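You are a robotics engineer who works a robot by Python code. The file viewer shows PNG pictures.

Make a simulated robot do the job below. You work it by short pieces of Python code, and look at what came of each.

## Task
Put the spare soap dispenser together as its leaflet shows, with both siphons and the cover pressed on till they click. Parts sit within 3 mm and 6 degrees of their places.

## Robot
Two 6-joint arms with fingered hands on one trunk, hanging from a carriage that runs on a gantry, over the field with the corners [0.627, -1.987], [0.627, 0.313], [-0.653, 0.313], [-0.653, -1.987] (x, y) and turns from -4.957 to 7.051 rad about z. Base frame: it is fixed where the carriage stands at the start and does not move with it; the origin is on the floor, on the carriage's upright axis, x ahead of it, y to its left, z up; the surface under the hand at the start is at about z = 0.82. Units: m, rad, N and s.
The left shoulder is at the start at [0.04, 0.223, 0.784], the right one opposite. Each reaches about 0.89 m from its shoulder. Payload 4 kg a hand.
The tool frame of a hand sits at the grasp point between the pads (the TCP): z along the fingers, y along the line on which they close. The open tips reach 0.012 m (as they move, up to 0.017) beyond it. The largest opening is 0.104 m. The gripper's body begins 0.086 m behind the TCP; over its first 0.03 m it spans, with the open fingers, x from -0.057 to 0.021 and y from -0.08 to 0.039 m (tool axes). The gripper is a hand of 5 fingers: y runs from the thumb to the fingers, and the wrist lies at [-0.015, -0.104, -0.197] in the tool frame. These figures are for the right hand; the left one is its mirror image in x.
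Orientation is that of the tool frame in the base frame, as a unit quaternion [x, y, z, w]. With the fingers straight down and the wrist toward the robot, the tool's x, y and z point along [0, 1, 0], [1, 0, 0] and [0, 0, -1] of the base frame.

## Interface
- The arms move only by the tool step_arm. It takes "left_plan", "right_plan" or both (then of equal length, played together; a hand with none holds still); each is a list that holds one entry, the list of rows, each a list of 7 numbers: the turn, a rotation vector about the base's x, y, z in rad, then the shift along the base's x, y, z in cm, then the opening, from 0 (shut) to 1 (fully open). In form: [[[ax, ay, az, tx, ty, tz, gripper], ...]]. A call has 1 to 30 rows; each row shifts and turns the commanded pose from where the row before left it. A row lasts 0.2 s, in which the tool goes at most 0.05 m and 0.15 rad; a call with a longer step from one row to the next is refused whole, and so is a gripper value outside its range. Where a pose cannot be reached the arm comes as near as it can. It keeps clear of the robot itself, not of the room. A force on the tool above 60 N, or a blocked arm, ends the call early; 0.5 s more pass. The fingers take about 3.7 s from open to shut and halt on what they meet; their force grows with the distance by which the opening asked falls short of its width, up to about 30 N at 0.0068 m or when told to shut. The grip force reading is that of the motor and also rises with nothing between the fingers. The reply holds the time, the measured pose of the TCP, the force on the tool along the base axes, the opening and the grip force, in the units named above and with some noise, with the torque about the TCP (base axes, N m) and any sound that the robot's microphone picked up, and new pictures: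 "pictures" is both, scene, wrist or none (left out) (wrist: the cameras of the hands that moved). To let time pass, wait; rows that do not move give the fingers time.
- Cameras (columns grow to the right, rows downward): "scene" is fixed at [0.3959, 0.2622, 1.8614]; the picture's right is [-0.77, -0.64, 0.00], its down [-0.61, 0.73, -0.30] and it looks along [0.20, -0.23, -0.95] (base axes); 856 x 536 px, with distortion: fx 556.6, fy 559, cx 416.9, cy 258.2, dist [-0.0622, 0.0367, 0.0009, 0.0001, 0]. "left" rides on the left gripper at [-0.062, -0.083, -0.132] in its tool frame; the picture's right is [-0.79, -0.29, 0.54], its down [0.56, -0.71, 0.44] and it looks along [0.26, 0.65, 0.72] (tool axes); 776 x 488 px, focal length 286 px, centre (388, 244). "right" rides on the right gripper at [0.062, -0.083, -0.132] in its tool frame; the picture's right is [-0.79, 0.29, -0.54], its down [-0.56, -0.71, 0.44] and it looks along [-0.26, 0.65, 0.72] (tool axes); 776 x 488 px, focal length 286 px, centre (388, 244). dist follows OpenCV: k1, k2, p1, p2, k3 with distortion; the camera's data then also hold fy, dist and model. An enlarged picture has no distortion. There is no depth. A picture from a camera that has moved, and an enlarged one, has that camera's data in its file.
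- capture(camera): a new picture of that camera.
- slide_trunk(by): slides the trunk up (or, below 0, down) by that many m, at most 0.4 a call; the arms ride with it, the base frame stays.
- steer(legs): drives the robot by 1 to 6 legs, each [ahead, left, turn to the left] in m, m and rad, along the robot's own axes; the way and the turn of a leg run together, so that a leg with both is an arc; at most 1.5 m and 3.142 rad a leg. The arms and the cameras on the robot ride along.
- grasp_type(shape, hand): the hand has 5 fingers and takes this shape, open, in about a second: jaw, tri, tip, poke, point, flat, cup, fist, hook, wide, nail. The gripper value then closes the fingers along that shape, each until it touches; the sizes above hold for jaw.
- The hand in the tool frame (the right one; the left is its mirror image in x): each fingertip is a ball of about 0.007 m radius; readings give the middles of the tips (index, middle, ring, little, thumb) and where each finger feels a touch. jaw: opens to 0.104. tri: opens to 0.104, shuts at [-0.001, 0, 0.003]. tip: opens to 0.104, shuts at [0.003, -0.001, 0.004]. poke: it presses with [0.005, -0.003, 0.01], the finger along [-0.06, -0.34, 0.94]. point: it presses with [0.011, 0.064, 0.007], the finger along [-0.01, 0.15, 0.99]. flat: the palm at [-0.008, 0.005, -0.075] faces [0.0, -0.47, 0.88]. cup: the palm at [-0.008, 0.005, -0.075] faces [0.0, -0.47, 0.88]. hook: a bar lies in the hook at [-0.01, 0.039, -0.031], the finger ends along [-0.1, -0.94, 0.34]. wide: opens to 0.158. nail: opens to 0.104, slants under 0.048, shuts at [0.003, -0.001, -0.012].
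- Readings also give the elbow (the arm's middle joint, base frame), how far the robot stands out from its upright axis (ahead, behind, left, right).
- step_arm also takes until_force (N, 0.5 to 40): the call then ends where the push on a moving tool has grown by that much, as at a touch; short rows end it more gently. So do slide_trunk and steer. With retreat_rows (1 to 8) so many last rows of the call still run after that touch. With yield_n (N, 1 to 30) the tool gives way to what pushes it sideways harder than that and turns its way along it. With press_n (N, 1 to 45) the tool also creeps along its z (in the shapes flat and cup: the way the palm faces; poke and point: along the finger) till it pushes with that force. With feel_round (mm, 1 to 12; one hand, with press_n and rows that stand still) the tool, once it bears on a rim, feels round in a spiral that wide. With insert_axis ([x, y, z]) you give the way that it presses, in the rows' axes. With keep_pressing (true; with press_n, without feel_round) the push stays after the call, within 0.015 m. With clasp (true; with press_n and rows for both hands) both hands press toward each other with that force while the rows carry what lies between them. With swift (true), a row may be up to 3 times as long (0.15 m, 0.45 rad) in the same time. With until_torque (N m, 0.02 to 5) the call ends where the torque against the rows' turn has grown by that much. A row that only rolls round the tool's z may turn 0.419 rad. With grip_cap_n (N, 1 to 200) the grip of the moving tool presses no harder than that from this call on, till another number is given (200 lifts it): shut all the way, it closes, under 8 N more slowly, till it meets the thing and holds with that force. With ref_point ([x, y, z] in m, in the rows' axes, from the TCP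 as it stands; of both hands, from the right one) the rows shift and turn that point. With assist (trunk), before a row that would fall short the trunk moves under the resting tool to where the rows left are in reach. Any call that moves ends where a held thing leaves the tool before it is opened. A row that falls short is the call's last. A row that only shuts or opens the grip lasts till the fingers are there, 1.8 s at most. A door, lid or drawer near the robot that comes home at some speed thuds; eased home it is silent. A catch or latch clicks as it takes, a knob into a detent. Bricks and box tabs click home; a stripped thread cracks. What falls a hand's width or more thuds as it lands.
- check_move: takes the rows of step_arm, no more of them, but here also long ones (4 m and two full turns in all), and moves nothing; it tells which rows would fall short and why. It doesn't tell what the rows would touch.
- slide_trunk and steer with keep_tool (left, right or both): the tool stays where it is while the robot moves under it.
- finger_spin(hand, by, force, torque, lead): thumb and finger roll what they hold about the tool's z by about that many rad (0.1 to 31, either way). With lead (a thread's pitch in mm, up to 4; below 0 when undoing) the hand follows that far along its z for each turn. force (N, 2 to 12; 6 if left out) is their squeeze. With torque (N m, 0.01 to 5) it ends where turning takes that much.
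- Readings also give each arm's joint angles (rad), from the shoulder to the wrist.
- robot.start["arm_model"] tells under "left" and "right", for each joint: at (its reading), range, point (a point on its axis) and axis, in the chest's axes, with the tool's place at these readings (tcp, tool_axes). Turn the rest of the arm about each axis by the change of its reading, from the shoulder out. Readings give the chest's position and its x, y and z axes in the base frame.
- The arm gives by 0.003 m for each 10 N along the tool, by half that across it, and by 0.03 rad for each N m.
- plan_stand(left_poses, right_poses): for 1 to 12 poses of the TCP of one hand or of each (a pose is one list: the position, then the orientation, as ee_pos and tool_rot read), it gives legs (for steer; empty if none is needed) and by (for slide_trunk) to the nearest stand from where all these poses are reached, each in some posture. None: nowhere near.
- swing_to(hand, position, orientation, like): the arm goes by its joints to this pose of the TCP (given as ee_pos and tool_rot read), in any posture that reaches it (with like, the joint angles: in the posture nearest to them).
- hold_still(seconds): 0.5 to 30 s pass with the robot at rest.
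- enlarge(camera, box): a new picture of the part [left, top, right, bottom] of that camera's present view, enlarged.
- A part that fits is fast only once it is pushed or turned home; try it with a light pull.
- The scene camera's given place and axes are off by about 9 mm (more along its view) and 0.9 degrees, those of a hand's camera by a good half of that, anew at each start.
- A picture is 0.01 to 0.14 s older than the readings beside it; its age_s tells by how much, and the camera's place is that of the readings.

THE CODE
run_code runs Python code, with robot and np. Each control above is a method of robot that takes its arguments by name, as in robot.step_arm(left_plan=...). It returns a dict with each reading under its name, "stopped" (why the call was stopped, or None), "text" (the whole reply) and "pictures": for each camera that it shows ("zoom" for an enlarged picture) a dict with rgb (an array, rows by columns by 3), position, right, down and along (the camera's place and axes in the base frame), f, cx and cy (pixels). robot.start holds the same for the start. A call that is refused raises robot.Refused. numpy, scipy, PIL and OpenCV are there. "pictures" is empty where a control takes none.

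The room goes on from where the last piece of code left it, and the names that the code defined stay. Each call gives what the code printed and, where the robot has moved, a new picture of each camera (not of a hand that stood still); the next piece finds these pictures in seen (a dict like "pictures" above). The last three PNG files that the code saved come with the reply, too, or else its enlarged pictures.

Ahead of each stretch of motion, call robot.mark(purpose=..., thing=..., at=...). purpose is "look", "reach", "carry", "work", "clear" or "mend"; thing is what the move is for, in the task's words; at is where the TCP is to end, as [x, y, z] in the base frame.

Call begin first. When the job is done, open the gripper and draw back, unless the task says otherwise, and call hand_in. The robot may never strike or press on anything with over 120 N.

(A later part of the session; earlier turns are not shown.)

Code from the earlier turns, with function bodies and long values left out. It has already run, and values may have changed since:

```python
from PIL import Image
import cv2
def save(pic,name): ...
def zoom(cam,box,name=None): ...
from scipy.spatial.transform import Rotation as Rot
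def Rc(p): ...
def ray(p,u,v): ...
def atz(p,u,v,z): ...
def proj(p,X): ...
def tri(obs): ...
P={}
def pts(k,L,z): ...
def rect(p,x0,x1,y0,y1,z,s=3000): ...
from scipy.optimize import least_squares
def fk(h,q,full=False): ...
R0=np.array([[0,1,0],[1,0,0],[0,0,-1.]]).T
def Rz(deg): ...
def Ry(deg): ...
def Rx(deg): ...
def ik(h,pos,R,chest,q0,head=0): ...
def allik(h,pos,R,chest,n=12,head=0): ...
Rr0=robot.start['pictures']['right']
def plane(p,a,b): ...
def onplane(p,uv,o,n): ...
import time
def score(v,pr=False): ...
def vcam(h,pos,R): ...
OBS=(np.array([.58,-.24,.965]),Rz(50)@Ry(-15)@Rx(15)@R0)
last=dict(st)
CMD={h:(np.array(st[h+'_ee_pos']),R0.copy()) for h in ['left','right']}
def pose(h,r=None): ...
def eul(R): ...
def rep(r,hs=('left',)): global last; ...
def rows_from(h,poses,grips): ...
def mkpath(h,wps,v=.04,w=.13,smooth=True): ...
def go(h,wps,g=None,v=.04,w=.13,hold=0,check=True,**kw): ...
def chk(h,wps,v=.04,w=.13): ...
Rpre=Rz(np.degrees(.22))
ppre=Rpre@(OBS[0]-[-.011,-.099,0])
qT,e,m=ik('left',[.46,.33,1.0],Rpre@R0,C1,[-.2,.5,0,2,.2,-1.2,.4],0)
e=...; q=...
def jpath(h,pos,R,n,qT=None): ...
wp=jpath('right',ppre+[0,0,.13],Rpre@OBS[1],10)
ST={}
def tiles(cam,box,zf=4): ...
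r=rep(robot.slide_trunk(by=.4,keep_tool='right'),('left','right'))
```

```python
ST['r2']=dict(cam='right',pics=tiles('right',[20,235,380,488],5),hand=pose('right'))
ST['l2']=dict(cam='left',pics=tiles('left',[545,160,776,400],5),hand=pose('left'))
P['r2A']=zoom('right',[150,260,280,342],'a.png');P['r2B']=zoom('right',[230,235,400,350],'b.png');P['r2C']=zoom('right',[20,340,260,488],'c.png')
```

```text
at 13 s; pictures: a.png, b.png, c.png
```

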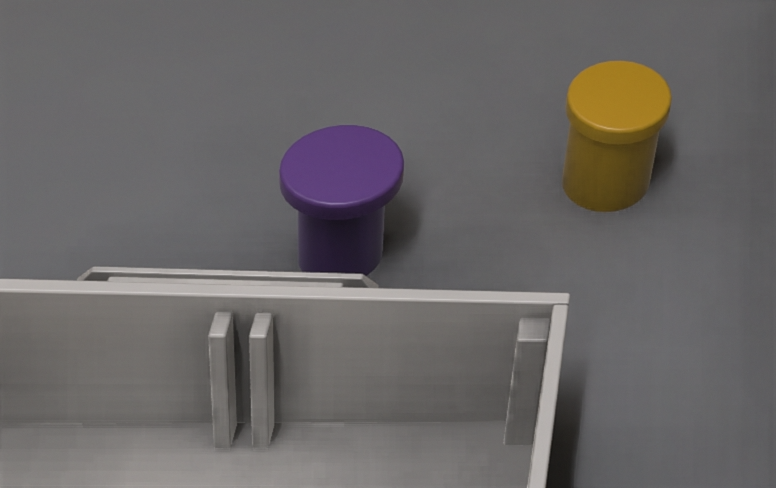

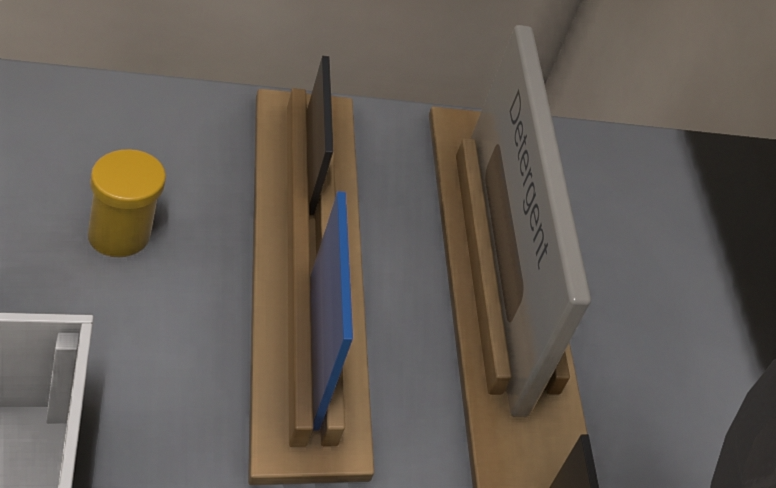

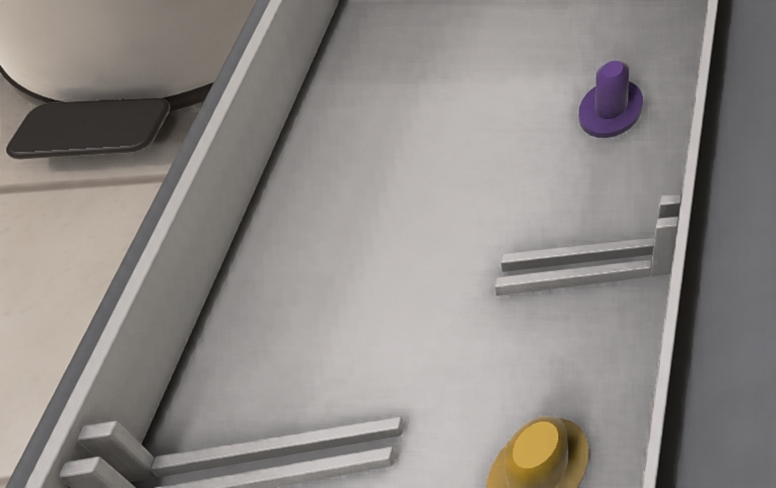

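```python
robot.mark(purpose='reach',thing='long divider',at=[.687,-.01,.865])
r=rep(robot.swing_to(hand='left',position=[.44,.32,1.0],orientation=Rot.from_matrix(Rpre@R0).as_quat().tolist(),like=qT.tolist()),('left','right'));print(r['left_joint angles'],r['chest position'])
if not r['stopped']:
    ST['l3']=dict(cam='left',pics=tiles('left',[440,40,776,488],4),hand=pose('left'))
    P['l3']=robot.capture(camera='left')['pictures']['left'];save(P['l3'],'a.png')
    r=rep(robot.steer(legs=[[0,-.1,-.22]]),('left','right'));print(r['text'])
```

```text
t 18.0 stopped None []
  left [0.4395 0.3201 1.0002] eul [12.66 -0.23  0.11] F [-0.3, -0.1, 0.7] T [0.01, -0.02, 0.01] w 0.1035 ff 0.0 | cmd [0.5932 0.4249 0.8513]
  right [ 0.6083 -0.0105  1.0955] eul [63.23  6.55 20.04] F [0.3, -0.5, 0.3] T [0.02, 0.02, 0.02] w 0.1035 ff 0.1 | cmd [ 0.6075 -0.0086  1.095 ]
[-0.101, 0.113, 0.0, 2.039, -0.052, -1.307, 0.267] [0.0003, 0.0007, 1.4478]
t 19.5 stopped None []
  left [0.4877 0.1163 0.9994] eul [ 0.16 -0.16  0.  ] F [-0.6, -0.5, -0.4] T [0.04, 0.01, -0.01] w 0.1035 ff 0.0 | cmd [0.5932 0.4249 0.8513]
  right [ 0.5799 -0.2439  1.0956] eul [51.27  2.09 20.88] F [0.1, -0.2, -0.3] T [-0.02, 0.02, -0.01] w 0.1036 ff 0.1 | cmd [ 0.6075 -0.0086  1.095 ]
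time_s: 19.5
left_ee_pos: [0.4877, 0.1163, 0.9994]
left_tool_rot: [0.706, 0.708, 0.001, 0.001]
left_force: [-0.6, -0.5, -0.4]
left_torque: [0.04, 0.01, -0.01]
left_grip_width: 0.1035
left_finger_force: 0.0
left_shape: jaw
left_fingertips: [[-0.011, 0.0581, 0.0021], [0.0099, 0.059, 0.004], [0.0311, 0.0595, -0.0003], [0.0553, 0.0547, -0.0189], [0.0003, -0.059, 0.0015]]
left_joint angles: [-0.103, 0.115, 0.0, 2.039, -0.051, -1.307, 0.269]
left_elbow: [0.081, 0.1496, 1.1046]
right_ee_pos: [0.5799, -0.2439, 1.0956]
right_tool_rot: [0.323, 0.929, 0.165, -0.077]
right_force: [0.1, -0.2, -0.3]
right_torque: [-0.02, 0.02, -0.01]
right_grip_width: 0.1036
right_finger_force: 0.1
right_shape: jaw
right_fingertips: [[0.0109, 0.0584, 0.0032], [-0.0098, 0.0592, 0.0046], [-0.031, 0.0591, 0.0004], [-0.0544, 0.0546, -0.0178], [0.0008, -0.0585, 0.0017]]
right_joint angles: [0.693, -0.188, 0.0, 1.251, 0.728, -1.576, -0.785]
right_elbow: [0.2259, -0.314, 1.2105]
trunk travel left (down, up): [-0.702, 0.098]
robot x, y, heading: [-0.0102, -0.0972, -0.221]
stands out: [0.693, 0.094, 0.394, 0.288]
chest position: [-0.0106, -0.1009, 1.4488]
chest axes: [[0.9756, -0.2197, 0.0], [0.2197, 0.9756, -0.0001], [0.0, 0.0001, 1.0]]
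at 19 s; pictures: scene, right, left, a.png
```

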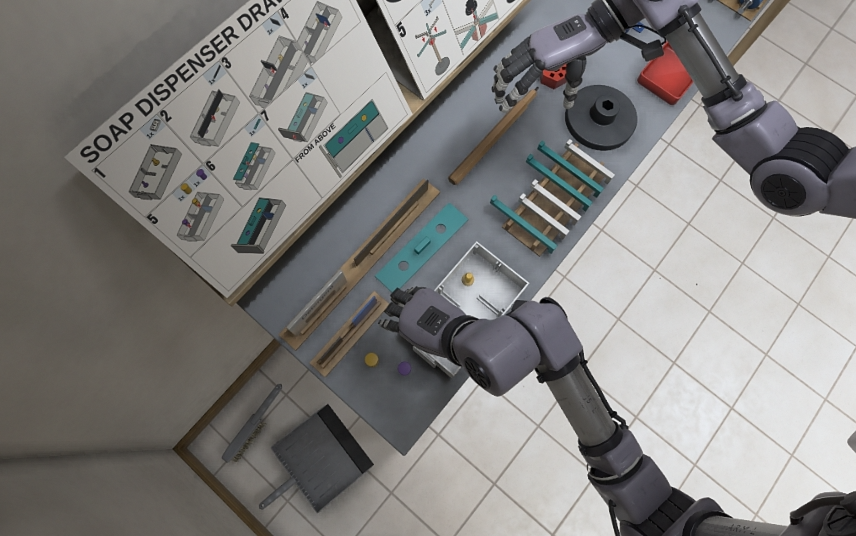

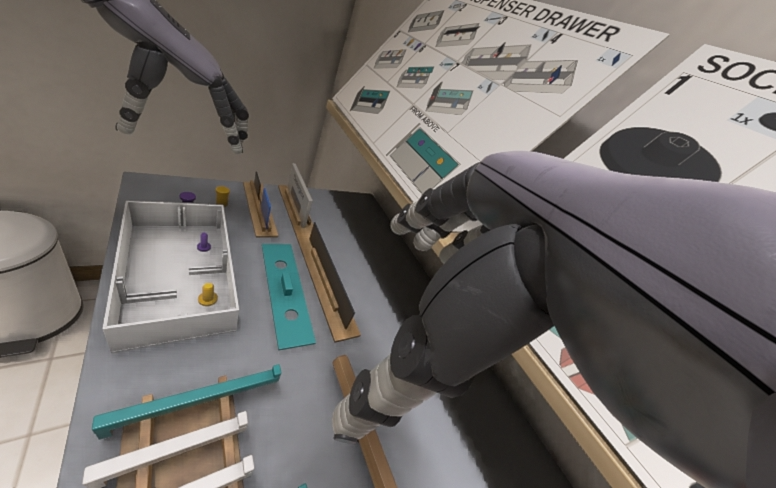

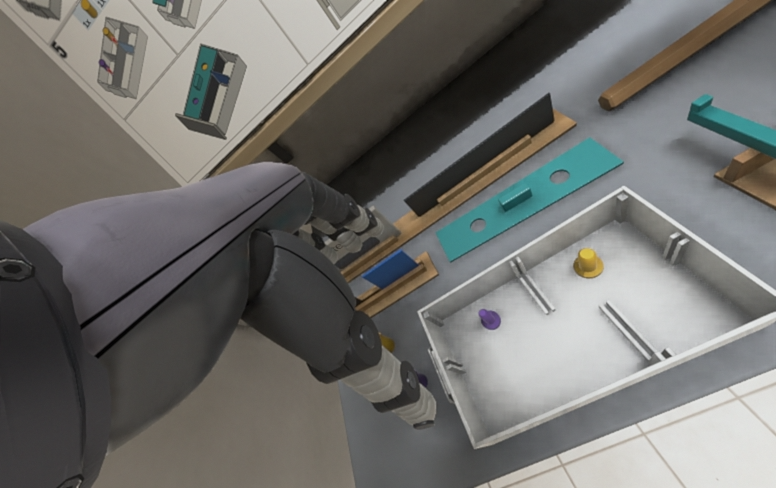

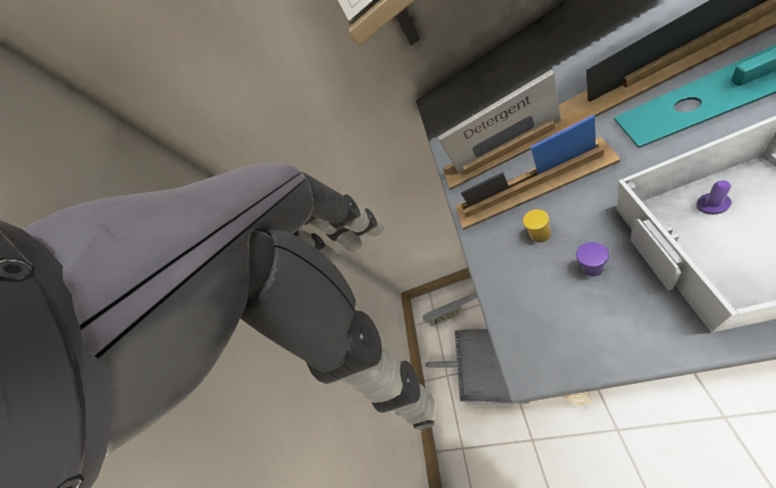

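```python
CMD['left']=pose('left');CMD['right']=pose('right')
ST['r3']=dict(cam='right',pics=tiles('right',[90,155,370,360],6),hand=pose('right'))
ST['l4']=dict(cam='left',pics=tiles('left',[350,80,776,460],5),hand=pose('left'))
def mosaic(S,zf):
    p0=S['pics'][0];f=(556.6 if S['cam']=='scene' else 285.9)*zf
    xs=[];ys=[]
    for p in S['pics']:
        H,W=p['rgb'].shape[:2];xs+=[(0-p['cx'])/p['f'],(W-p['cx'])/p['f']];ys+=[(0-p['cy'])/p['f'],(H-p['cy'])/p['f']]
    cx,cy=-min(xs)*f,-min(ys)*f;Wm,Hm=int((max(xs)-min(xs))*f),int((max(ys)-min(ys))*f)
    acc=np.zeros((Hm,Wm,3),np.float32);ws=np.zeros((Hm,Wm),np.float32)
    for p in S['pics']:
        H,W=p['rgb'].shape[:2];s=f/p['f'];M=np.array([[s,0,cx-p['cx']*s],[0,s,cy-p['cy']*s]])
        w=np.minimum(np.minimum(np.arange(H),np.arange(H)[::-1])[:,None],np.minimum(np.arange(W),np.arange(W)[::-1])[None]).astype(np.float32).clip(2,60)-2
        w2=cv2.warpAffine(w,M,(Wm,Hm));acc+=cv2.warpAffine(np.array(p['rgb'],np.float32),M,(Wm,Hm),flags=cv2.INTER_CUBIC)*w2[...,None];ws+=w2
    S['m']=dict(rgb=(acc/np.maximum(ws,1e-6)[...,None]).clip(0,255).astype(np.uint8),mask=ws>0,f=f,cx=cx,cy=cy,**{k:np.array(p0[k]) for k in ['position','right','down','along']})
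    return S['m']
for k,zf in dict(s=6,r0=3,l1=4,r1=5,r2=5,l2=5,l3=4,r3=6,l4=5).items(): print(k,mosaic(ST[k],zf)['rgb'].shape,len(ST[k]['pics']))
def crop(m,X,size,name=None,out=800,rgb=None):
    u,v=proj(m,X)[0];d=(np.array(X)-m['position'])@m['along'];s=out/(size*m['f']/d);oh=int(out*.75)
    M=np.array([[s,0,out/2-u*s],[0,s,oh/2-v*s]])
    c=dict(m);c.update(rgb=cv2.warpAffine(m['rgb'] if rgb is None else rgb,M,(out,oh),flags=cv2.INTER_CUBIC if s>1 else cv2.INTER_AREA),f=m['f']*s,cx=m['cx']*s+M[0,2],cy=m['cy']*s+M[1,2])
    if name: save(c,name)
    return c
c1=crop(ST['l3']['m'],[.474,.147,.85],.12,'a.png',1000);c2=crop(ST['l4']['m'],[.474,.14,.85],.14,'b.png',1000);c3=crop(ST['l4']['m'],[.474,-.02,.85],.26,'c.png',1000)
```

```text
s (1318, 1624, 3) 9
r0 (1374, 1669, 3) 2
l1 (799, 1184, 3) 4
r1 (1562, 1445, 3) 12
r2 (1262, 1795, 3) 9
l2 (1197, 1150, 3) 6
l3 (1792, 1344, 3) 10
r3 (1224, 1674, 3) 9
l4 (1897, 2125, 3) 20
at 19 s; pictures: a.png, b.png, c.png
```

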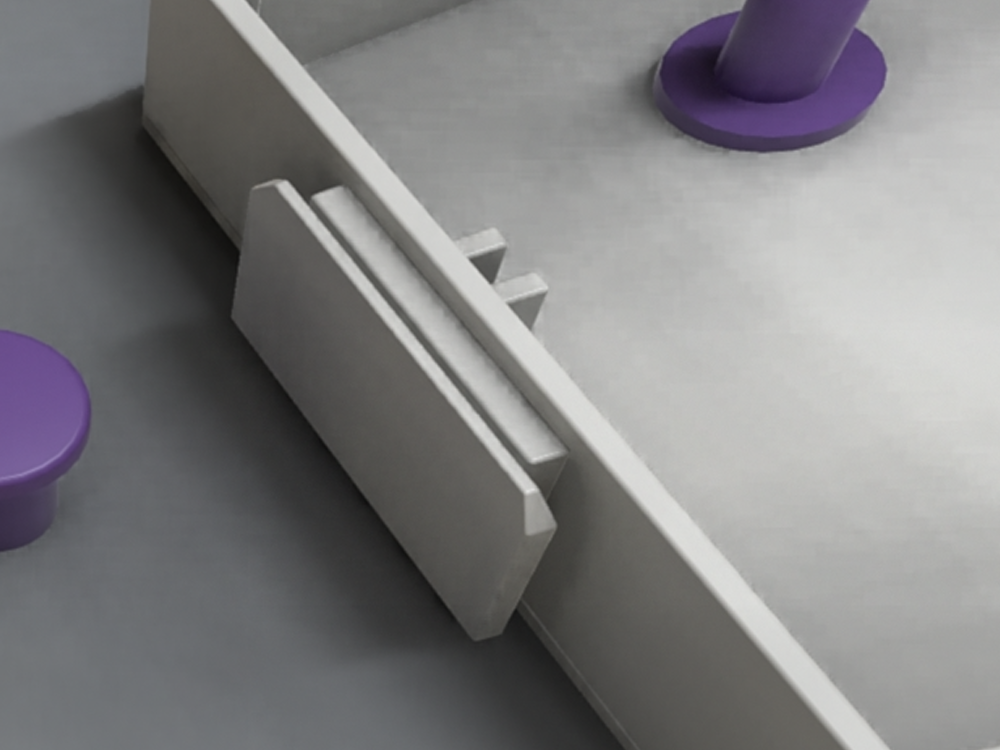

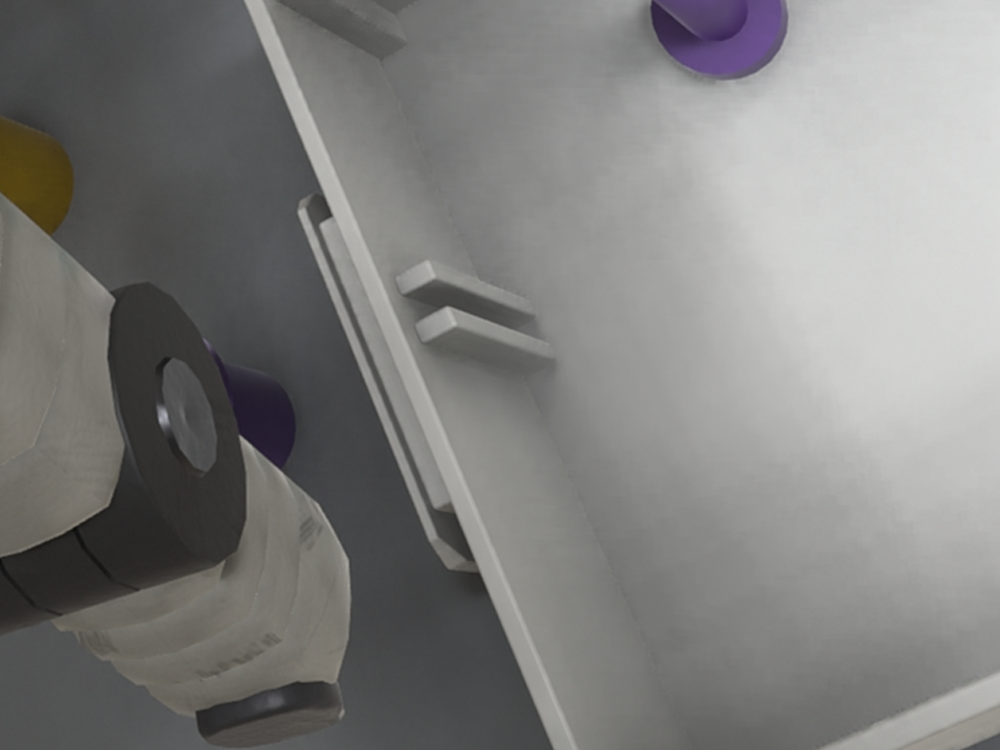

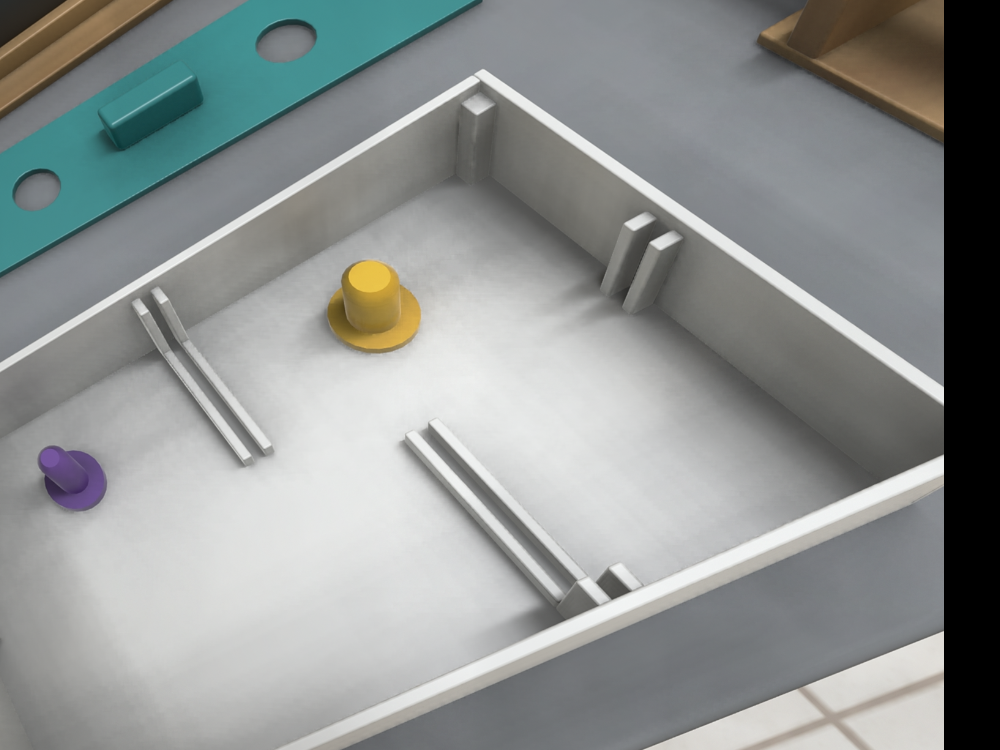

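```python
from scipy.ndimage import map_coordinates,gaussian_filter1d
M=dict(zt=.82,bx=.4725,by=.0315,bth=-.01,W=.063,L=.110,H=.046,t=.003,gx=.003,gg=.004,gt=.003,gd=.006,gh=.040,dv=0.,gh2=.036,bv=-.04,gh3=.040,ch=.040,cw=.006,rh=.007,ra=.011,rb=-.004,
 tw=.027,tn=.021,t1=.004,t2=.007,th=.037,tb=.003,
 rk=.004,lx=.6873,ly=-.012,lth=-.013,ltl=0.,lL=.1065,lH=.043,pt=.003,
 dx=.611,dy=.2465,dth=-.02,dtl=0.,dL=.026,dH=.037,ex=.6137,ey=.154,eth=0.,etl=0.,eL=.0305,eH=.043,
 fx=.685,fy=.2,fth=0.,ftl=0.,fL=.07,fH=.07,ft=.008,
 cx=.6147,cy=-.017,cth=-.067,cW=.026,cL=.1062,cT=.003,hW=.006,hL=.018,hH=.015)
def rz(a): c,s=np.cos(a),np.sin(a);return np.array([[c,-s,0],[s,c,0],[0,0,1.]])
def ry(a): c,s=np.cos(a),np.sin(a);return np.array([[c,0,s],[0,1,0],[-s,0,c]])
def body_boxes(m):
    o=np.array([m['bx'],m['by'],m['zt']]);R=rz(m['bth']);W,L,H,t=m['W'],m['L'],m['H'],m['t'];B={}
    def b(n,x0,x1,y0,y1,z0,z1): B[n]=(o,R,np.array([min(x0,x1),min(y0,y1),z0]),np.array([max(x0,x1),max(y0,y1),z1]))
    g0,g1=m['gg']/2,m['gg']/2+m['gt']
    for s,n in [(1,'p'),(-1,'m')]:
        b('wx'+n,s*W,s*(W-t),-L,L,0,H);b('wy'+n,-W,W,s*L,s*(L-t),0,H)
        for s2,n2 in [(1,'p'),(-1,'m')]: b('g'+n+n2,m['gx']+s2*g0,m['gx']+s2*g1,s*(L-t),s*(L-t-m['gd']),t,m['gh'])
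        b('gd'+n,W-t,W-t-m['gd'],m['dv']+s*g0,m['dv']+s*g1,t,m['gh2']);b('rd'+n,m['ra'],W-t-m['gd'],m['dv']+s*g0,m['dv']+s*g1,t,m['rh'])
        b('gb'+n,-W+t,-W+t+m['gd'],m['bv']+s*g0,m['bv']+s*g1,t,m['gh3']);b('rb'+n,m['rb'],-W+t+m['gd'],m['bv']+s*g0,m['bv']+s*g1,t,m['rh'])
        b('cp'+n,W-t,W-t-m['cw'],s*(L-t),s*(L-t-m['cw']),t,m['ch'])
    b('tneck',-m['tn'],m['tn'],L,L+m['t1'],m['tb'],m['th']);b('tplate',-m['tw'],m['tw'],L+m['t1'],L+m['t2'],m['tb'],m['th'])
    return B
def part_boxes(m,which):
    B={}
    for k in 'ldef':
        if k in which:
            t=m['ft'] if k=='f' else m['pt']
            B[k]=(np.array([m[k+'x'],m[k+'y'],m['zt']+m['rk']]),rz(m[k+'th'])@ry(m[k+'tl']),np.array([-t/2,-m[k+'L'],0]),np.array([t/2,m[k+'L'],m[k+'H']]))
    if 'c' in which:
        o=np.array([m['cx'],m['cy'],m['zt']]);R=rz(m['cth'])
        B['c']=(o,R,np.array([-m['cW'],-m['cL'],0]),np.array([m['cW'],m['cL'],m['cT']]));B['h']=(o,R,np.array([-m['hW'],-m['hL'],m['cT']]),np.array([m['hW'],m['hL'],m['hH']]))
    return B
def boxes0(m): return {**body_boxes(m),**part_boxes(m,'ldefc')}
def bpt(B,n,f): o,R,lo,hi=B[n];return o+(lo+(hi-lo)*np.array(f))@R.T
for c in ['scene','left','right']:
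    for i in range(6): M[f'{c}{i}']=0.
def campose(m,k):
    S=ST[k];p=S['pics'][0];R=Rc(p);U,_,Vt=np.linalg.svd(R);R=U@Vt
    e=np.array([m[f"{S['cam']}{i}"]+m.get(f'{k}_{i}',0.) for i in range(6)])
    return p['position']+R@e[:3],R@Rot.from_rotvec(e[3:]).as_matrix()
def cal(k,p=None,m=None):
    c=dict(ST[k]['m'] if p is None else p);o,R=campose(m or M,k);c.update(position=o,right=R[:,0],down=R[:,1],along=R[:,2]);return c
FULL=dict(f=285.9,cx=388,cy=244)
N={'pm':('wxp',(1,0,1)),'pp':('wxp',(1,1,1)),'mp':('wxm',(0,1,1)),'mm':('wxm',(0,0,1)),'pp0':('wxp',(1,1,0)),'mp0':('wxm',(0,1,0)),'cpm':('c',(1,0,1)),'cpp':('c',(1,1,1)),'cmp':('c',(0,1,1)),'cmm':('c',(0,0,1))}
for k in 'ldef': N[k+'p']=(k,(.5,1,1));N[k+'m']=(k,(.5,0,1));N[k+'p0']=(k,(0,1,0));N[k+'m0']=(k,(0,0,0))
CL=[('l4',FULL,dict(pm=(624,186),pp=(418,311),mp=(475,446),lm=(550,93),lp=(405,199),cpm=(588,138),cmm=(623,161),cmp=(449,261),cpp=(436,233))),
('l3',FULL,dict(pp=(620,180),mp=(735,316),cmp=(637,144),cpp=(615,119),lp=(587,68),em=(595,115),ep=(532,147),dm=(504,172),dp=(461,192),fm=(553,71),fp=(440,137),mp0=(712,332))),
('r3',FULL,dict(mp=(126,201),pp=(223,205),pm=(238,308),mm=(103,329),cmp=(262,244),cpp=(290,243),cpm=(315,343),cmm=(279,349),lp=(314,223),lm=(354,313))),
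('r2',FULL,dict(mp=(120,306),pp=(245,309),cmp=(287,363),cpp=(327,363))),
('r2',P['r2B'],dict(dp=(325,57),dm=(329,151),ep=(341,193),em=(348,338),fp=(523,28),fm=(579,301),lp=(584,435),em0=(313,430),fm0=(511,417))),
('r1',P['r1A'],dict(pp=(25,32),pm=(546,252),cpm=(742,104),cmm=(683,191))),
('r1',P['r1B'],dict(cpp=(286,264),cmp=(220,320),lp=(311,196),lm=(565,332),ep=(61,206),em=(170,254),fp=(33,40),fm=(255,158))),
('l2',FULL,dict(fp=(568,268),fm=(659,218),cpp=(702,241),cmp=(738,268),pp=(758,309),ep=(664,282),em=(711,258))),
('s',P['sA'],dict(pm=(405,39),mm=(721,288))),('s',P['sB'],dict(pp=(309,176),mp=(631,451),pp0=(312,206),mp0=(618,467))),
('s',P['sC'],dict(cpm=(591,135),cmm=(669,204),cmp=(362,512),cpp=(283,438),lm=(502,41),lp=(197,367),lm0=(503,82),lp0=(207,399))),
('s',P['sD'],dict(dp=(369,430),dm=(452,339),ep=(501,272),em=(593,169))),('s',P['sE'],dict(fp=(234,408),fm=(555,60))),
('r0',P['r0A'],dict(pm=(465,277),cpm=(717,89),cmm=(647,198))),('r0',P['r0B'],dict(cmp=(65,300),cpp=(147,250),lm=(446,338),lp=(176,167),lm0=(430,356),lp0=(181,208),fm=(106,101))),
('l0',P['l0A'],dict(dp=(361,239),dm=(655,36),fp=(121,5)))]
def prior(k):
    if k[:-1]=='scene': return .007 if int(k[-1])<3 else .012
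    if k[:-1] in('left','right'): return .004 if int(k[-1])<3 else .007
    if '_' in k: return .0005 if int(k[-1])<3 else .0012
    return None
def solve(free,resf,soft=None,loss='soft_l1',nfev=15):
    for k in free: M.setdefault(k,0.)
    x0=np.array([M[k] for k in free]);pr=np.array([prior(k) or (soft or {}).get(k,.05) for k in free]);c0=np.array([0. if prior(k) else M[k] for k in free])
    def f(x):
        m=dict(M);m.update(zip(free,x));r=resf(m)
        r=np.sign(r)*np.sqrt(2*np.log1p(r*r/2)) if loss=='cauchy' else r
        return np.r_[r,(x-c0)/pr]
    s=least_squares(f,x0,x_scale=1e-3,diff_step=None,max_nfev=nfev);M.update(zip(free,s.x))
    return dict(zip(free,np.sqrt(np.diag(np.linalg.pinv(s.jac.T@s.jac)))))
def clickres(m,CL,bf):
    B=bf(m);r=[]
    for k,p,d in CL:
        o,R=campose(m,k)
        for n,uv in d.items():
            c=(bpt(B,*N[n])-o)@R;r+=[(p['f']*c[0]/c[2]+p['cx']-uv[0])/1.3,(p['f']*c[1]/c[2]+p['cy']-uv[1])/1.3]
    return np.array(r)
camfree=[f'{c}{i}' for c in ['scene','left','right'] for i in range(6)]
def stfree(ks): return [f'{k}_{i}' for k in ks if ST[k]['cam']!='scene' for i in range(6)]
geo='zt bx by bth W L H lx ly lth lL lH dx dy dth dL dH ex ey eth eL eH fx fy fth fL fH cx cy cth cW cL'.split()
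sd=solve(geo+camfree+stfree(ST),lambda m:clickres(m,CL,boxes0))
print(np.abs(clickres(M,CL,boxes0)).round(1));print({k:(round(M[k]*1000,1),round(sd[k]*1000,1)) for k in geo+camfree}.__repr__().replace('np.float64',''))
```

```text
[0.5 0.1 0.1 0.1 0.6 0.8 0.  0.1 0.4 0.9 1.5 0.7 0.2 0.2 0.5 0.3 0.2 0.7 0.2 0.1 1.  1.4 2.  0.4 0.2 2.2 0.1 1.5 0.8 0.4 0.3 0.6 0.2 0.  0.2 0.5 0.  0.3 0.4
 0.7 0.5 0.5 0.3 0.1 0.2 0.2 0.4 1.2 0.3 0.3 0.1 0.5 0.4 0.5 0.2 0.8 0.1 0.5 0.6 0.3 0.4 0.6 0.1 0.5 0.3 0.1 0.6 1.5 1.2 1.3 0.6 0.6 0.4 0.  0.5 0.2 1.6 0.4
 0.7 0.7 1.8 0.  0.5 0.2 1.5 1.8 1.4 0.6 0.3 0.4 0.5 0.5 0.2 0.6 0.6 0.1 0.8 0.1 0.7 0.4 0.9 0.6 0.5 0.2 1.  0.1 2.6 0.2 1.2 0.2 0.6 0.1 0.3 0.5 0.9 0.5 0.6
 0.6 0.7 0.9 0.3 3.  0.2 0.5 0.2 0.8 0.3 0.4 0.6 0.2 0.2 0.6 0.6 0.1 0.5 1.2 0.9 0.2 0.2 0.5 0.2 0.3 0.3 0.7 0.1 0.7 0.1 0.1 0.6 0.9 0.7 0.8 1.1 0.2 0.5 0.1
 0.2 0.6 0.5 0.7 1.2 0.5 0.2 0.  0.  0.2 0.1 0.4 0.3 0.1 0.2 0.5 1.  0.2 0.1 0.3 1.5 0.3 0.1 0.3 1.3 1.2 0.7 0.9 0.7 1.9 0.4 0.1 0.  0.2 0.2 0.2]
{'zt': ((821.6), (2.6)), 'bx': ((474.9), (1.2)), 'by': ((33.0), (0.9)), 'bth': ((-3.6), (2.7)), 'W': ((62.3), (0.2)), 'L': ((109.4), (0.3)), 'H': ((48.1), (0.8)), 'lx': ((688.1), (1.2)), 'ly': ((-8.3), (1.0)), 'lth': ((-4.7), (3.2)), 'lL': ((106.3), (0.3)), 'lH': ((45.1), (0.7)), 'dx': ((610.8), (1.3)), 'dy': ((247.2), (1.2)), 'dth': ((-8.8), (6.9)), 'dL': ((26.1), (0.2)), 'dH': ((39.7), (0.6)), 'ex': ((611.0), (1.2)), 'ey': ((157.4), (1.1)), 'eth': ((13.2), (6.9)), 'eL': ((30.0), (0.2)), 'eH': ((54.7), (0.6)), 'fx': ((684.8), (1.3)), 'fy': ((202.0), (1.2)), 'fth': ((3.0), (3.8)), 'fL': ((69.1), (0.2)), 'fH': ((70.8), (0.6)), 'cx': ((616.6), (1.1)), 'cy': ((-14.6), (1.0)), 'cth': ((-60.7), (2.9)), 'cW': ((25.6), (0.2)), 'cL': ((105.5), (0.3)), 'scene0': ((-6.8), (3.9)), 'scene1': ((-1.6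), (3.6)), 'scene2': ((6.3), (2.9)), 'scene3': ((-1.6), (3.3)), 'scene4': ((3.9), (3.7)), 'scene5': ((-8.9), (2.6)), 'left0': ((1.7), (1.7)), 'left1': ((0.3), (2.2)), 'left2': ((-8.0), (1.7)), 'left3': ((4.3), (2.7)), 'left4': ((5.9), (2.4)), 'left5': ((-0.8), (2.6)), 'right0': ((-0.1), (2.0)), 'right1': ((0.7), (1.9)), 'right2': ((1.9), (1.5)), 'right3': ((-3.6), (2.6)), 'right4': ((-4.6), (2.6)), 'right5': ((4.8), (2.3))}
at 19 s; pictures: none, as the robot has not moved
```

```python
from scipy.spatial import cKDTree
HM={'left':np.array([(0,215),(70,200),(260,155),(310,160),(390,215),(385,245),(345,265),(385,335),(440,395),(440,435),(405,435),(310,385),(245,340),(110,460),(100,488),(0,488)],np.float32),
    'right':np.array([(776,180),(520,145),(470,150),(385,210),(390,245),(435,265),(390,335),(330,405),(328,448),(365,448),(475,395),(550,340),(700,488),(776,488)],np.float32)}
def hits(B,X,o,skip=()):
    hid=np.zeros(len(X),bool)
    for n,(bo,R,lo,hi) in B.items():
        if n in skip: continue
        a=(X-bo)@R;d=(o-bo)@R-a;d=np.where(np.abs(d)<1e-12,1e-12,d)
        t1=(lo+4e-5-a)/d;t2=(hi-4e-5-a)/d;tn=np.minimum(t1,t2).max(1);tf=np.maximum(t1,t2).min(1)
        hid|=(tn<tf)&(tf>0)&(tn<1)
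    return hid
def samples(B,step=.003):
    out=[]
    for n,(o,R,lo,hi) in B.items():
        if n.startswith('_'): continue
        for ax in range(3):
            Ln=hi[ax]-lo[ax];k=int(np.clip(Ln/step,3,30));a1,a2=[i for i in range(3) if i!=ax]
            for f1 in(0,1):
                for f2 in(0,1):
                    for s in (np.arange(k)+1)/(k+1):
                        f=[0,0,0];f[ax]=s;f[a1]=f1;f[a2]=f2;out.append((n,f,ax,f'{n}{ax}{f1}{f2}'))
    return np.array([o[0] for o in out]),np.array([o[1] for o in out],float),np.array([o[2] for o in out]),np.array([o[3] for o in out])
def ptsof(B,groups,F):
    X=np.zeros((len(F),3))
    for n,ix in groups: X[ix]=bpt(B,n,F[ix])
    return X
def grp(nm): return [(n,np.where(nm==n)[0]) for n in np.unique(nm)]
def visible(k,B,c=None,step=.003):
    c=c or cal(k);nm,F,ax,eid=samples(B,step);X=ptsof(B,grp(nm),F);ok=~hits(B,X,c['position'])&((X-c['position'])@c['along']>.02)
    for n,(bo,R,lo,hi) in B.items():
        a=(X-bo)@R;ok&=~(((a>lo-1e-4)&(a<hi+1e-4)).all(1)&(nm!=n))
    D=np.array([B[n][1][:,a] for n,a in zip(nm,ax)]);uv=proj(c,X);tg=proj(c,X+D*1e-4)-uv;tg/=np.linalg.norm(tg,axis=1)[:,None]
    return nm[ok],F[ok],eid[ok],X[ok],uv[ok],tg[ok]
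def match(k,B,rad_mm,only=None,thr=2.):
    c=cal(k);nm,F,eid,X,uv,tg=visible(k,B,c);H,W=c['mask'].shape;nr=np.c_[-tg[:,1],tg[:,0]]
    ok=(uv[:,0]>12)&(uv[:,0]<W-12)&(uv[:,1]>12)&(uv[:,1]<H-12)
    if only is not None: ok&=np.isin(nm,only)
    hm=ST[k].get('hm',[HM[ST[k]['cam']]] if ST[k]['cam'] in HM else [])
    f0,c0=(556.6,[416.9,258.2]) if ST[k]['cam']=='scene' else (285.9,[388,244])
    full=(uv-[c['cx'],c['cy']])/c['f']*f0+c0
    for poly in hm: ok&=np.array([cv2.pointPolygonTest(np.array(poly,np.float32),(float(a),float(b)),False)<0 for a,b in full])
    if 'fl' not in ST[k]: ST[k]['fl']=cv2.GaussianBlur(np.sqrt(c['rgb'].astype(np.float32)+8)*22,(0,0),.8)
    im=ST[k]['fl'];out=[];R=30;ss=np.arange(-R,R+.1,.5)
    for i in np.where(ok)[0]:
        rad=min(max(rad_mm*1e-3*c['f']/((X[i]-c['position'])@c['along']),1.5),R-2)
        g=uv[i]+ss[:,None,None]*nr[i]+np.arange(-3,4)[None,:,None]*tg[i]
        pr=cv2.remap(im,g[...,0].astype(np.float32),g[...,1].astype(np.float32),cv2.INTER_CUBIC).mean(1)
        gm=np.sqrt((gaussian_filter1d(pr,1.5,axis=0,order=1)**2).mean(1))*2
        pk=np.where((gm[1:-1]>gm[:-2])&(gm[1:-1]>=gm[2:])&(gm[1:-1]>thr)&(np.abs(ss[1:-1])<=rad))[0]+1
        if not len(pk): continue
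        j=pk[np.argmax(np.sqrt(gm[pk])*np.exp(-(ss[pk]/rad)**2))]
        s=ss[j]+.25*(gm[j-1]-gm[j+1])/(gm[j-1]-2*gm[j]+gm[j+1]);out.append((i,*(uv[i]+s*nr[i])))
    if not out: return None
    out=np.array(out);ix=out[:,0].astype(int)
    return dict(k=k,g=grp(nm[ix]),F=F[ix],uv=out[:,1:],n=nr[ix],eid=eid[ix])
def edgeres(m,MT,bf,sig=1.5):
    r=[];cache={}
    for t in MT:
        f=bf[t['k']] if isinstance(bf,dict) else bf
        if f not in cache: cache[f]=f(m)
        o,R=campose(m,t['k']);p=ST[t['k']]['m'];c=(ptsof(cache[f],t['g'],t['F'])-o)@R
        r.append((((p['f']*c[:,:2]/c[:,2:]+[p['cx'],p['cy']])-t['uv'])*t['n']).sum(1)/sig)
    return np.concatenate(r)
def overlay(k,B,X,size,name=None,out=1000,mt=None):
    c=crop(cal(k),X,size,None,out);im=c['rgb'].copy()
    nm,F,eid,X,uv,tg=visible(k,B,c,.001)
    for a in uv:
        if np.abs(a).max()<3000: cv2.circle(im,(int(a[0]*16),int(a[1]*16)),16,(255,0,0),-1,cv2.LINE_AA,4)
    if name: Image.fromarray(im).save(name)
    c['ov']=im;return c
def racks(m):
    z=m['zt'];I=np.eye(3);o=np.zeros(3)
    return {'_r1':(o,I,np.array([m['lx']-.0085,-.075,z]),np.array([m['lx']+.0085,.06,z+.017])),'_r2':(o,I,np.array([.602,.115,z]),np.array([.62,.285,z+.017])),'_r3':(o,I,np.array([.672,.138,z]),np.array([.6795,.266,z+.017]))}
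def boxes0(m): return {**body_boxes(m),**part_boxes(m,'ldefc'),**racks(m)}
def show(ks,sd=None): print(' '.join(f"{k}={M[k]*1000:.2f}"+(f"({sd[k]*1000:.2f})" if sd and k in sd else '') for k in ks))
B=boxes0(M)
o1=overlay('l4',B,[.474,.03,.85],.3,'a.png',1300);o2=overlay('r3',B,[.53,.06,.85],.36,'b.png',1300);o3=overlay('s',B,[.474,.03,.85],.32,'c.png',1300)
```

```text
at 19 s; pictures: a.png, b.png, c.png
```

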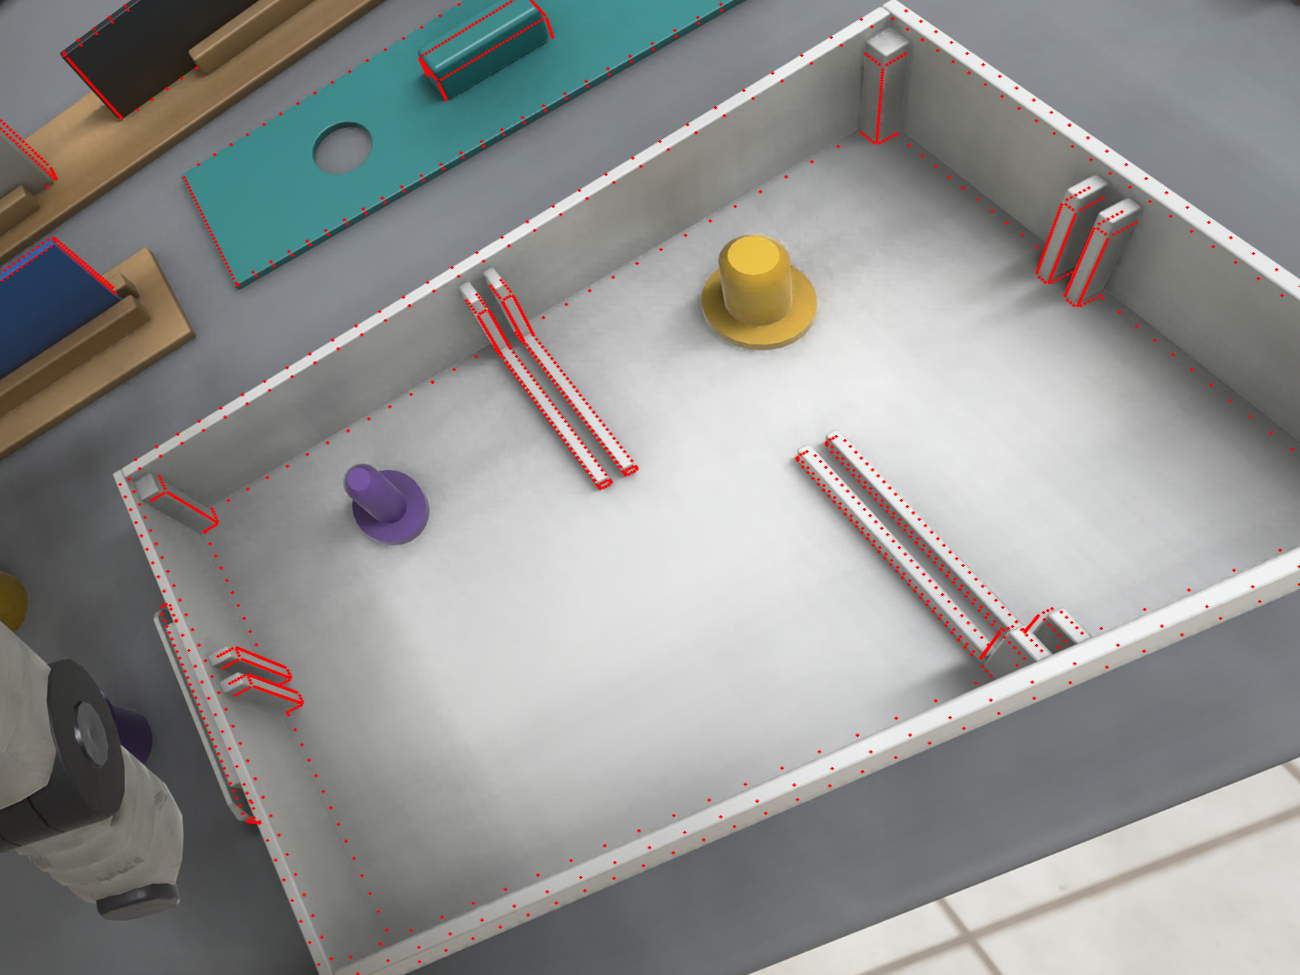

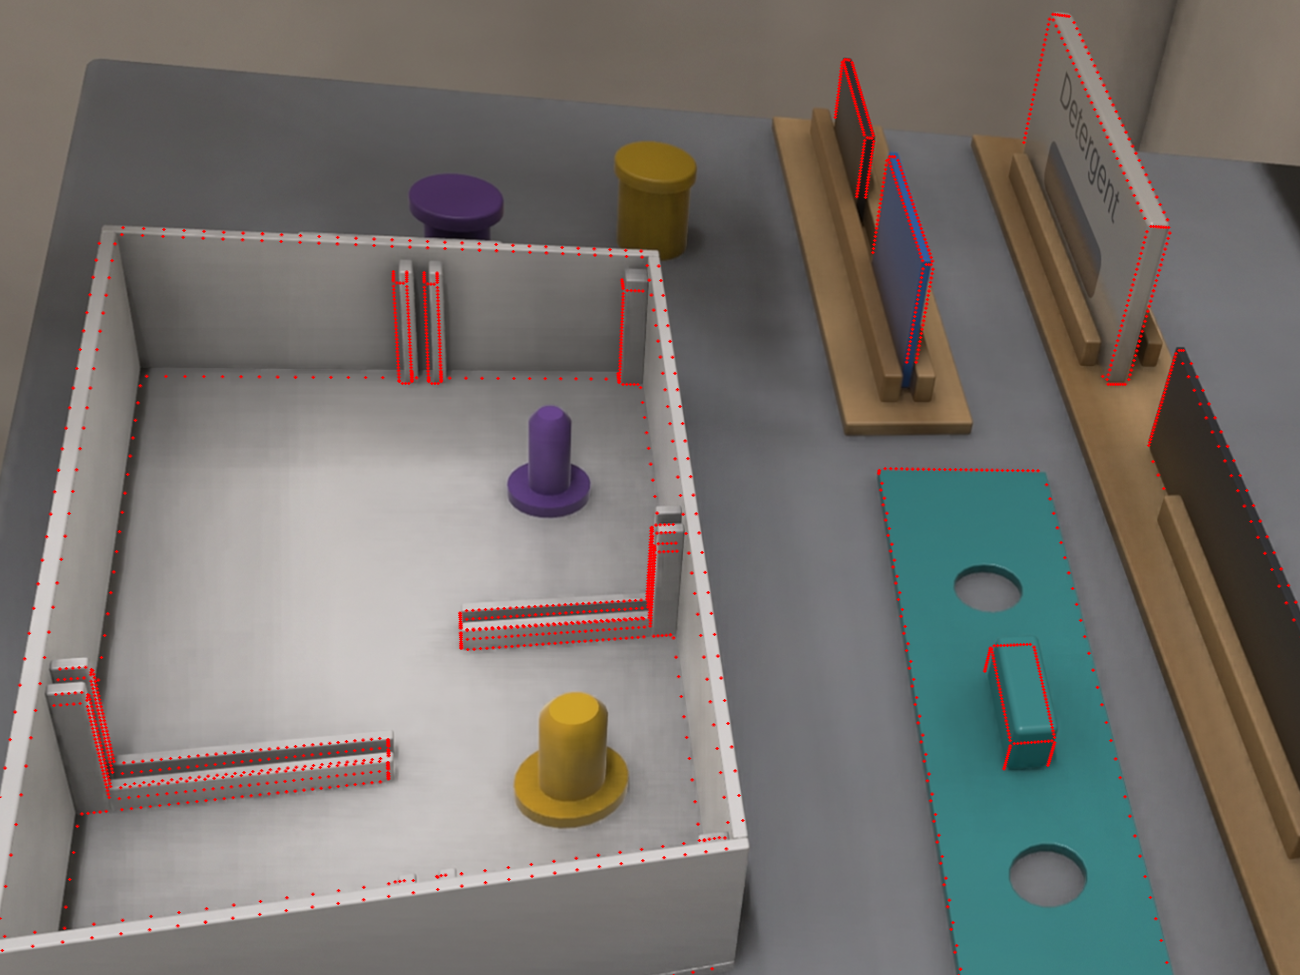

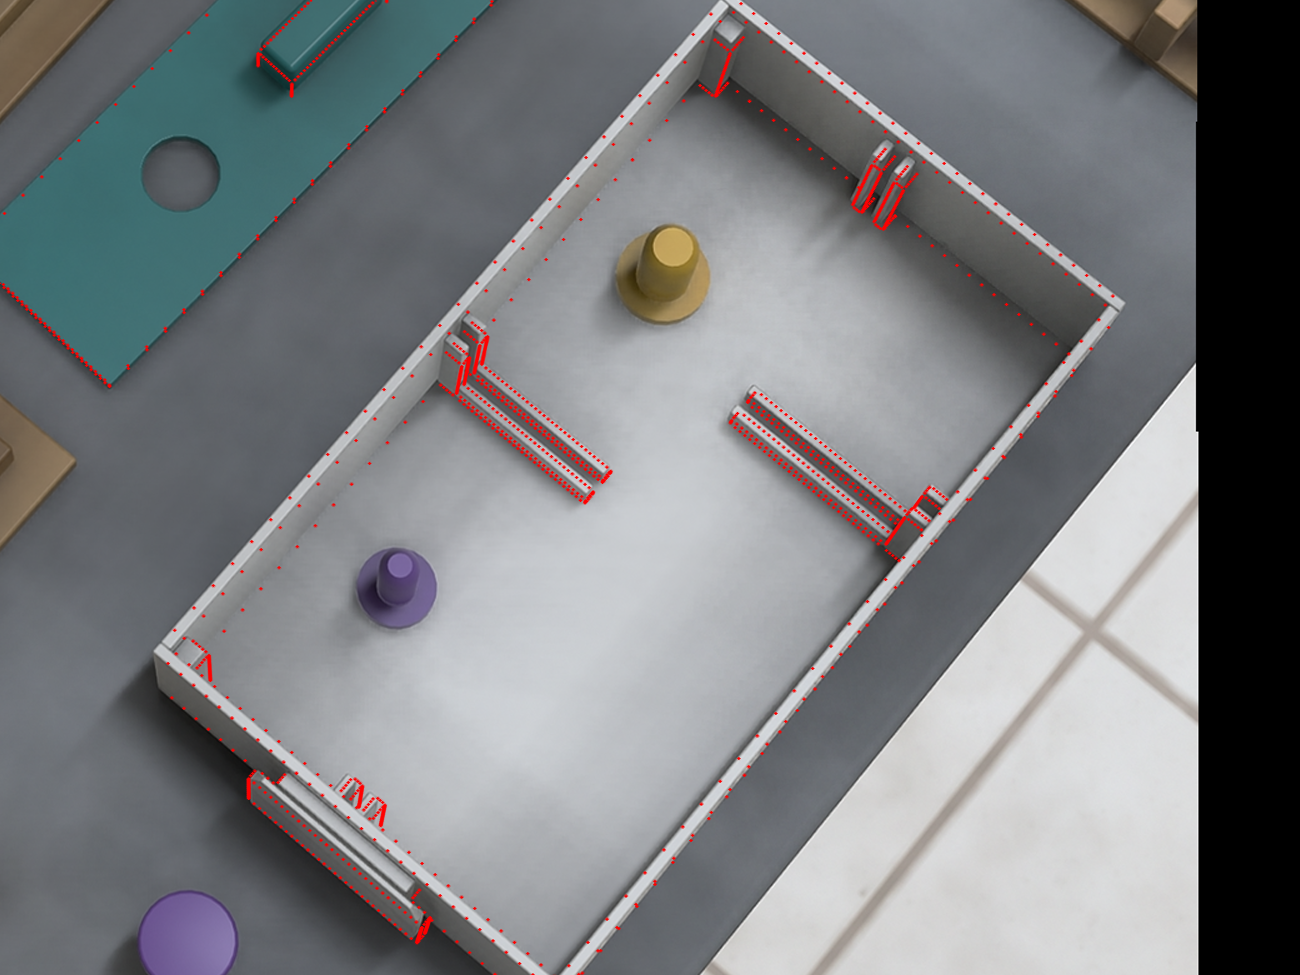

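```python
M.update(gh=.044,gh2=.044,gh3=.044,ch=.044,t=.0026,W=.0626,L=.110,gx=.0033,rb=-.003,hH=.016)
ks=['s','r0','r1','r2','r3','l1','l2','l3','l4']
geo2=geo+'t gx gg gt gd gh dv gh2 bv gh3 ch cw rh ra rb rk ltl dtl etl ftl pt ft cT hW hL hH'.split()
t0=time.time()
for rad in [1.5,1.2,.9,.7,.6]:
    B=boxes0(M);only=[n for n in B if n[0]!='t']
    MT=[t for t in (match(k,B,rad,only) for k in ks) if t]
    sd=solve(geo2+camfree+stfree(ks),lambda m:edgeres(m,MT,boxes0,1.5*rad),loss='cauchy',nfev=6)
    r=edgeres(M,MT,boxes0,1);print(rad,len(r),np.median(np.abs(r)),time.time()-t0)
show(geo2+camfree,sd);show(stfree(ks))
B=boxes0(M)
o1=overlay('l4',B,[.474,.03,.85],.3,'a.png',1300);o2=overlay('r3',B,[.6,.04,.85],.36,'b.png',1300);o3=overlay('l3',B,[.58,.18,.85],.32,'c.png',1300)
```

```text
1.5 7547 0.6629605886083032 4.80929708480835
1.2 7600 0.49936969235627543 8.730473518371582
0.9 7470 0.40071260975964335 12.438382863998413
0.7 7437 0.3507715022137629 16.694551706314087
0.6 7301 0.32147858109052513 21.72769594192505
zt=823.14(2.28) bx=475.34(0.95) by=32.93(0.59) bth=-2.60(1.40) W=62.52(0.07) L=110.03(0.12) H=46.44(0.07) lx=688.48(0.95) ly=-7.56(0.59) lth=-2.91(1.41) lL=106.43(0.12) lH=45.09(0.12) dx=611.31(1.07) dy=247.98(0.67) dth=-3.29(1.66) dL=26.38(0.04) dH=39.06(0.12) ex=610.98(1.01) ey=157.76(0.62) eth=-2.95(1.49) eL=30.29(0.04) eH=55.18(0.12) fx=685.61(1.05) fy=202.87(0.66) fth=-2.99(1.44) fL=69.57(0.08) fH=70.94(0.13) cx=617.49(0.94) cy=-14.60(0.57) cth=-59.72(1.41) cW=26.17(0.03) cL=106.15(0.12) t=2.80(0.01) gx=4.06(0.01) gg=3.96(0.02) gt=2.80(0.01) gd=6.10(0.01) gh=41.43(0.08) dv=-0.00(0.02) gh2=41.53(0.09) bv=-40.03(0.05) gh3=41.62(0.09) ch=41.40(0.09) cw=6.05(0.02) rh=8.46(0.05) ra=11.23(0.03) rb=-3.21(0.02) rk=3.26(0.10) ltl=-8.06(1.28) dtl=-2.84(1.97) etl=-0.76(1.04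) ftl=-12.65(0.92) pt=2.88(0.02) ft=7.42(0.03) cT=0.27(0.05) hW=5.46(0.03) hL=17.25(0.04) hH=16.39(0.07) scene0=-1.00(1.04) scene1=-5.13(1.48) scene2=4.36(2.22) scene3=-5.01(0.48) scene4=-1.94(0.66) scene5=-8.78(1.35) left0=1.28(1.40) left1=-0.47(1.77) left2=-7.75(1.36) left3=4.93(1.07) left4=5.35(0.91) left5=0.18(1.17) right0=0.21(1.68) right1=0.65(1.50) right2=2.47(1.17) right3=-2.59(0.91) right4=-4.90(1.06) right5=4.84(1.08)
r0_0=0.14 r0_1=0.38 r0_2=-0.02 r0_3=-0.60 r0_4=-0.22 r0_5=-0.94 r1_0=-0.14 r1_1=-0.49 r1_2=0.05 r1_3=0.19 r1_4=-0.22 r1_5=0.48 r2_0=-0.08 r2_1=-0.48 r2_2=0.49 r2_3=-0.01 r2_4=-0.05 r2_5=1.00 r3_0=0.08 r3_1=0.59 r3_2=-0.50 r3_3=0.35 r3_4=0.36 r3_5=-0.39 l1_0=-0.86 l1_1=0.48 l1_2=-0.93 l1_3=0.43 l1_4=-0.44 l1_5=-0.09 l2_0=0.12 l2_1=-0.42 l2_2=0.37 l2_3=0.45 l2_4=-0.42 l2_5=0.85 l3_0=0.23 l3_1=-0.67 l3_2=-0.30 l3_3=-1.22 l3_4=-0.18 l3_5=-0.33 l4_0=0.54 l4_1=0.61 l4_2=0.75 l4_3=0.49 l4_4=1.18 l4_5=-0.43
at 19 s; pictures: a.png, b.png, c.png
```

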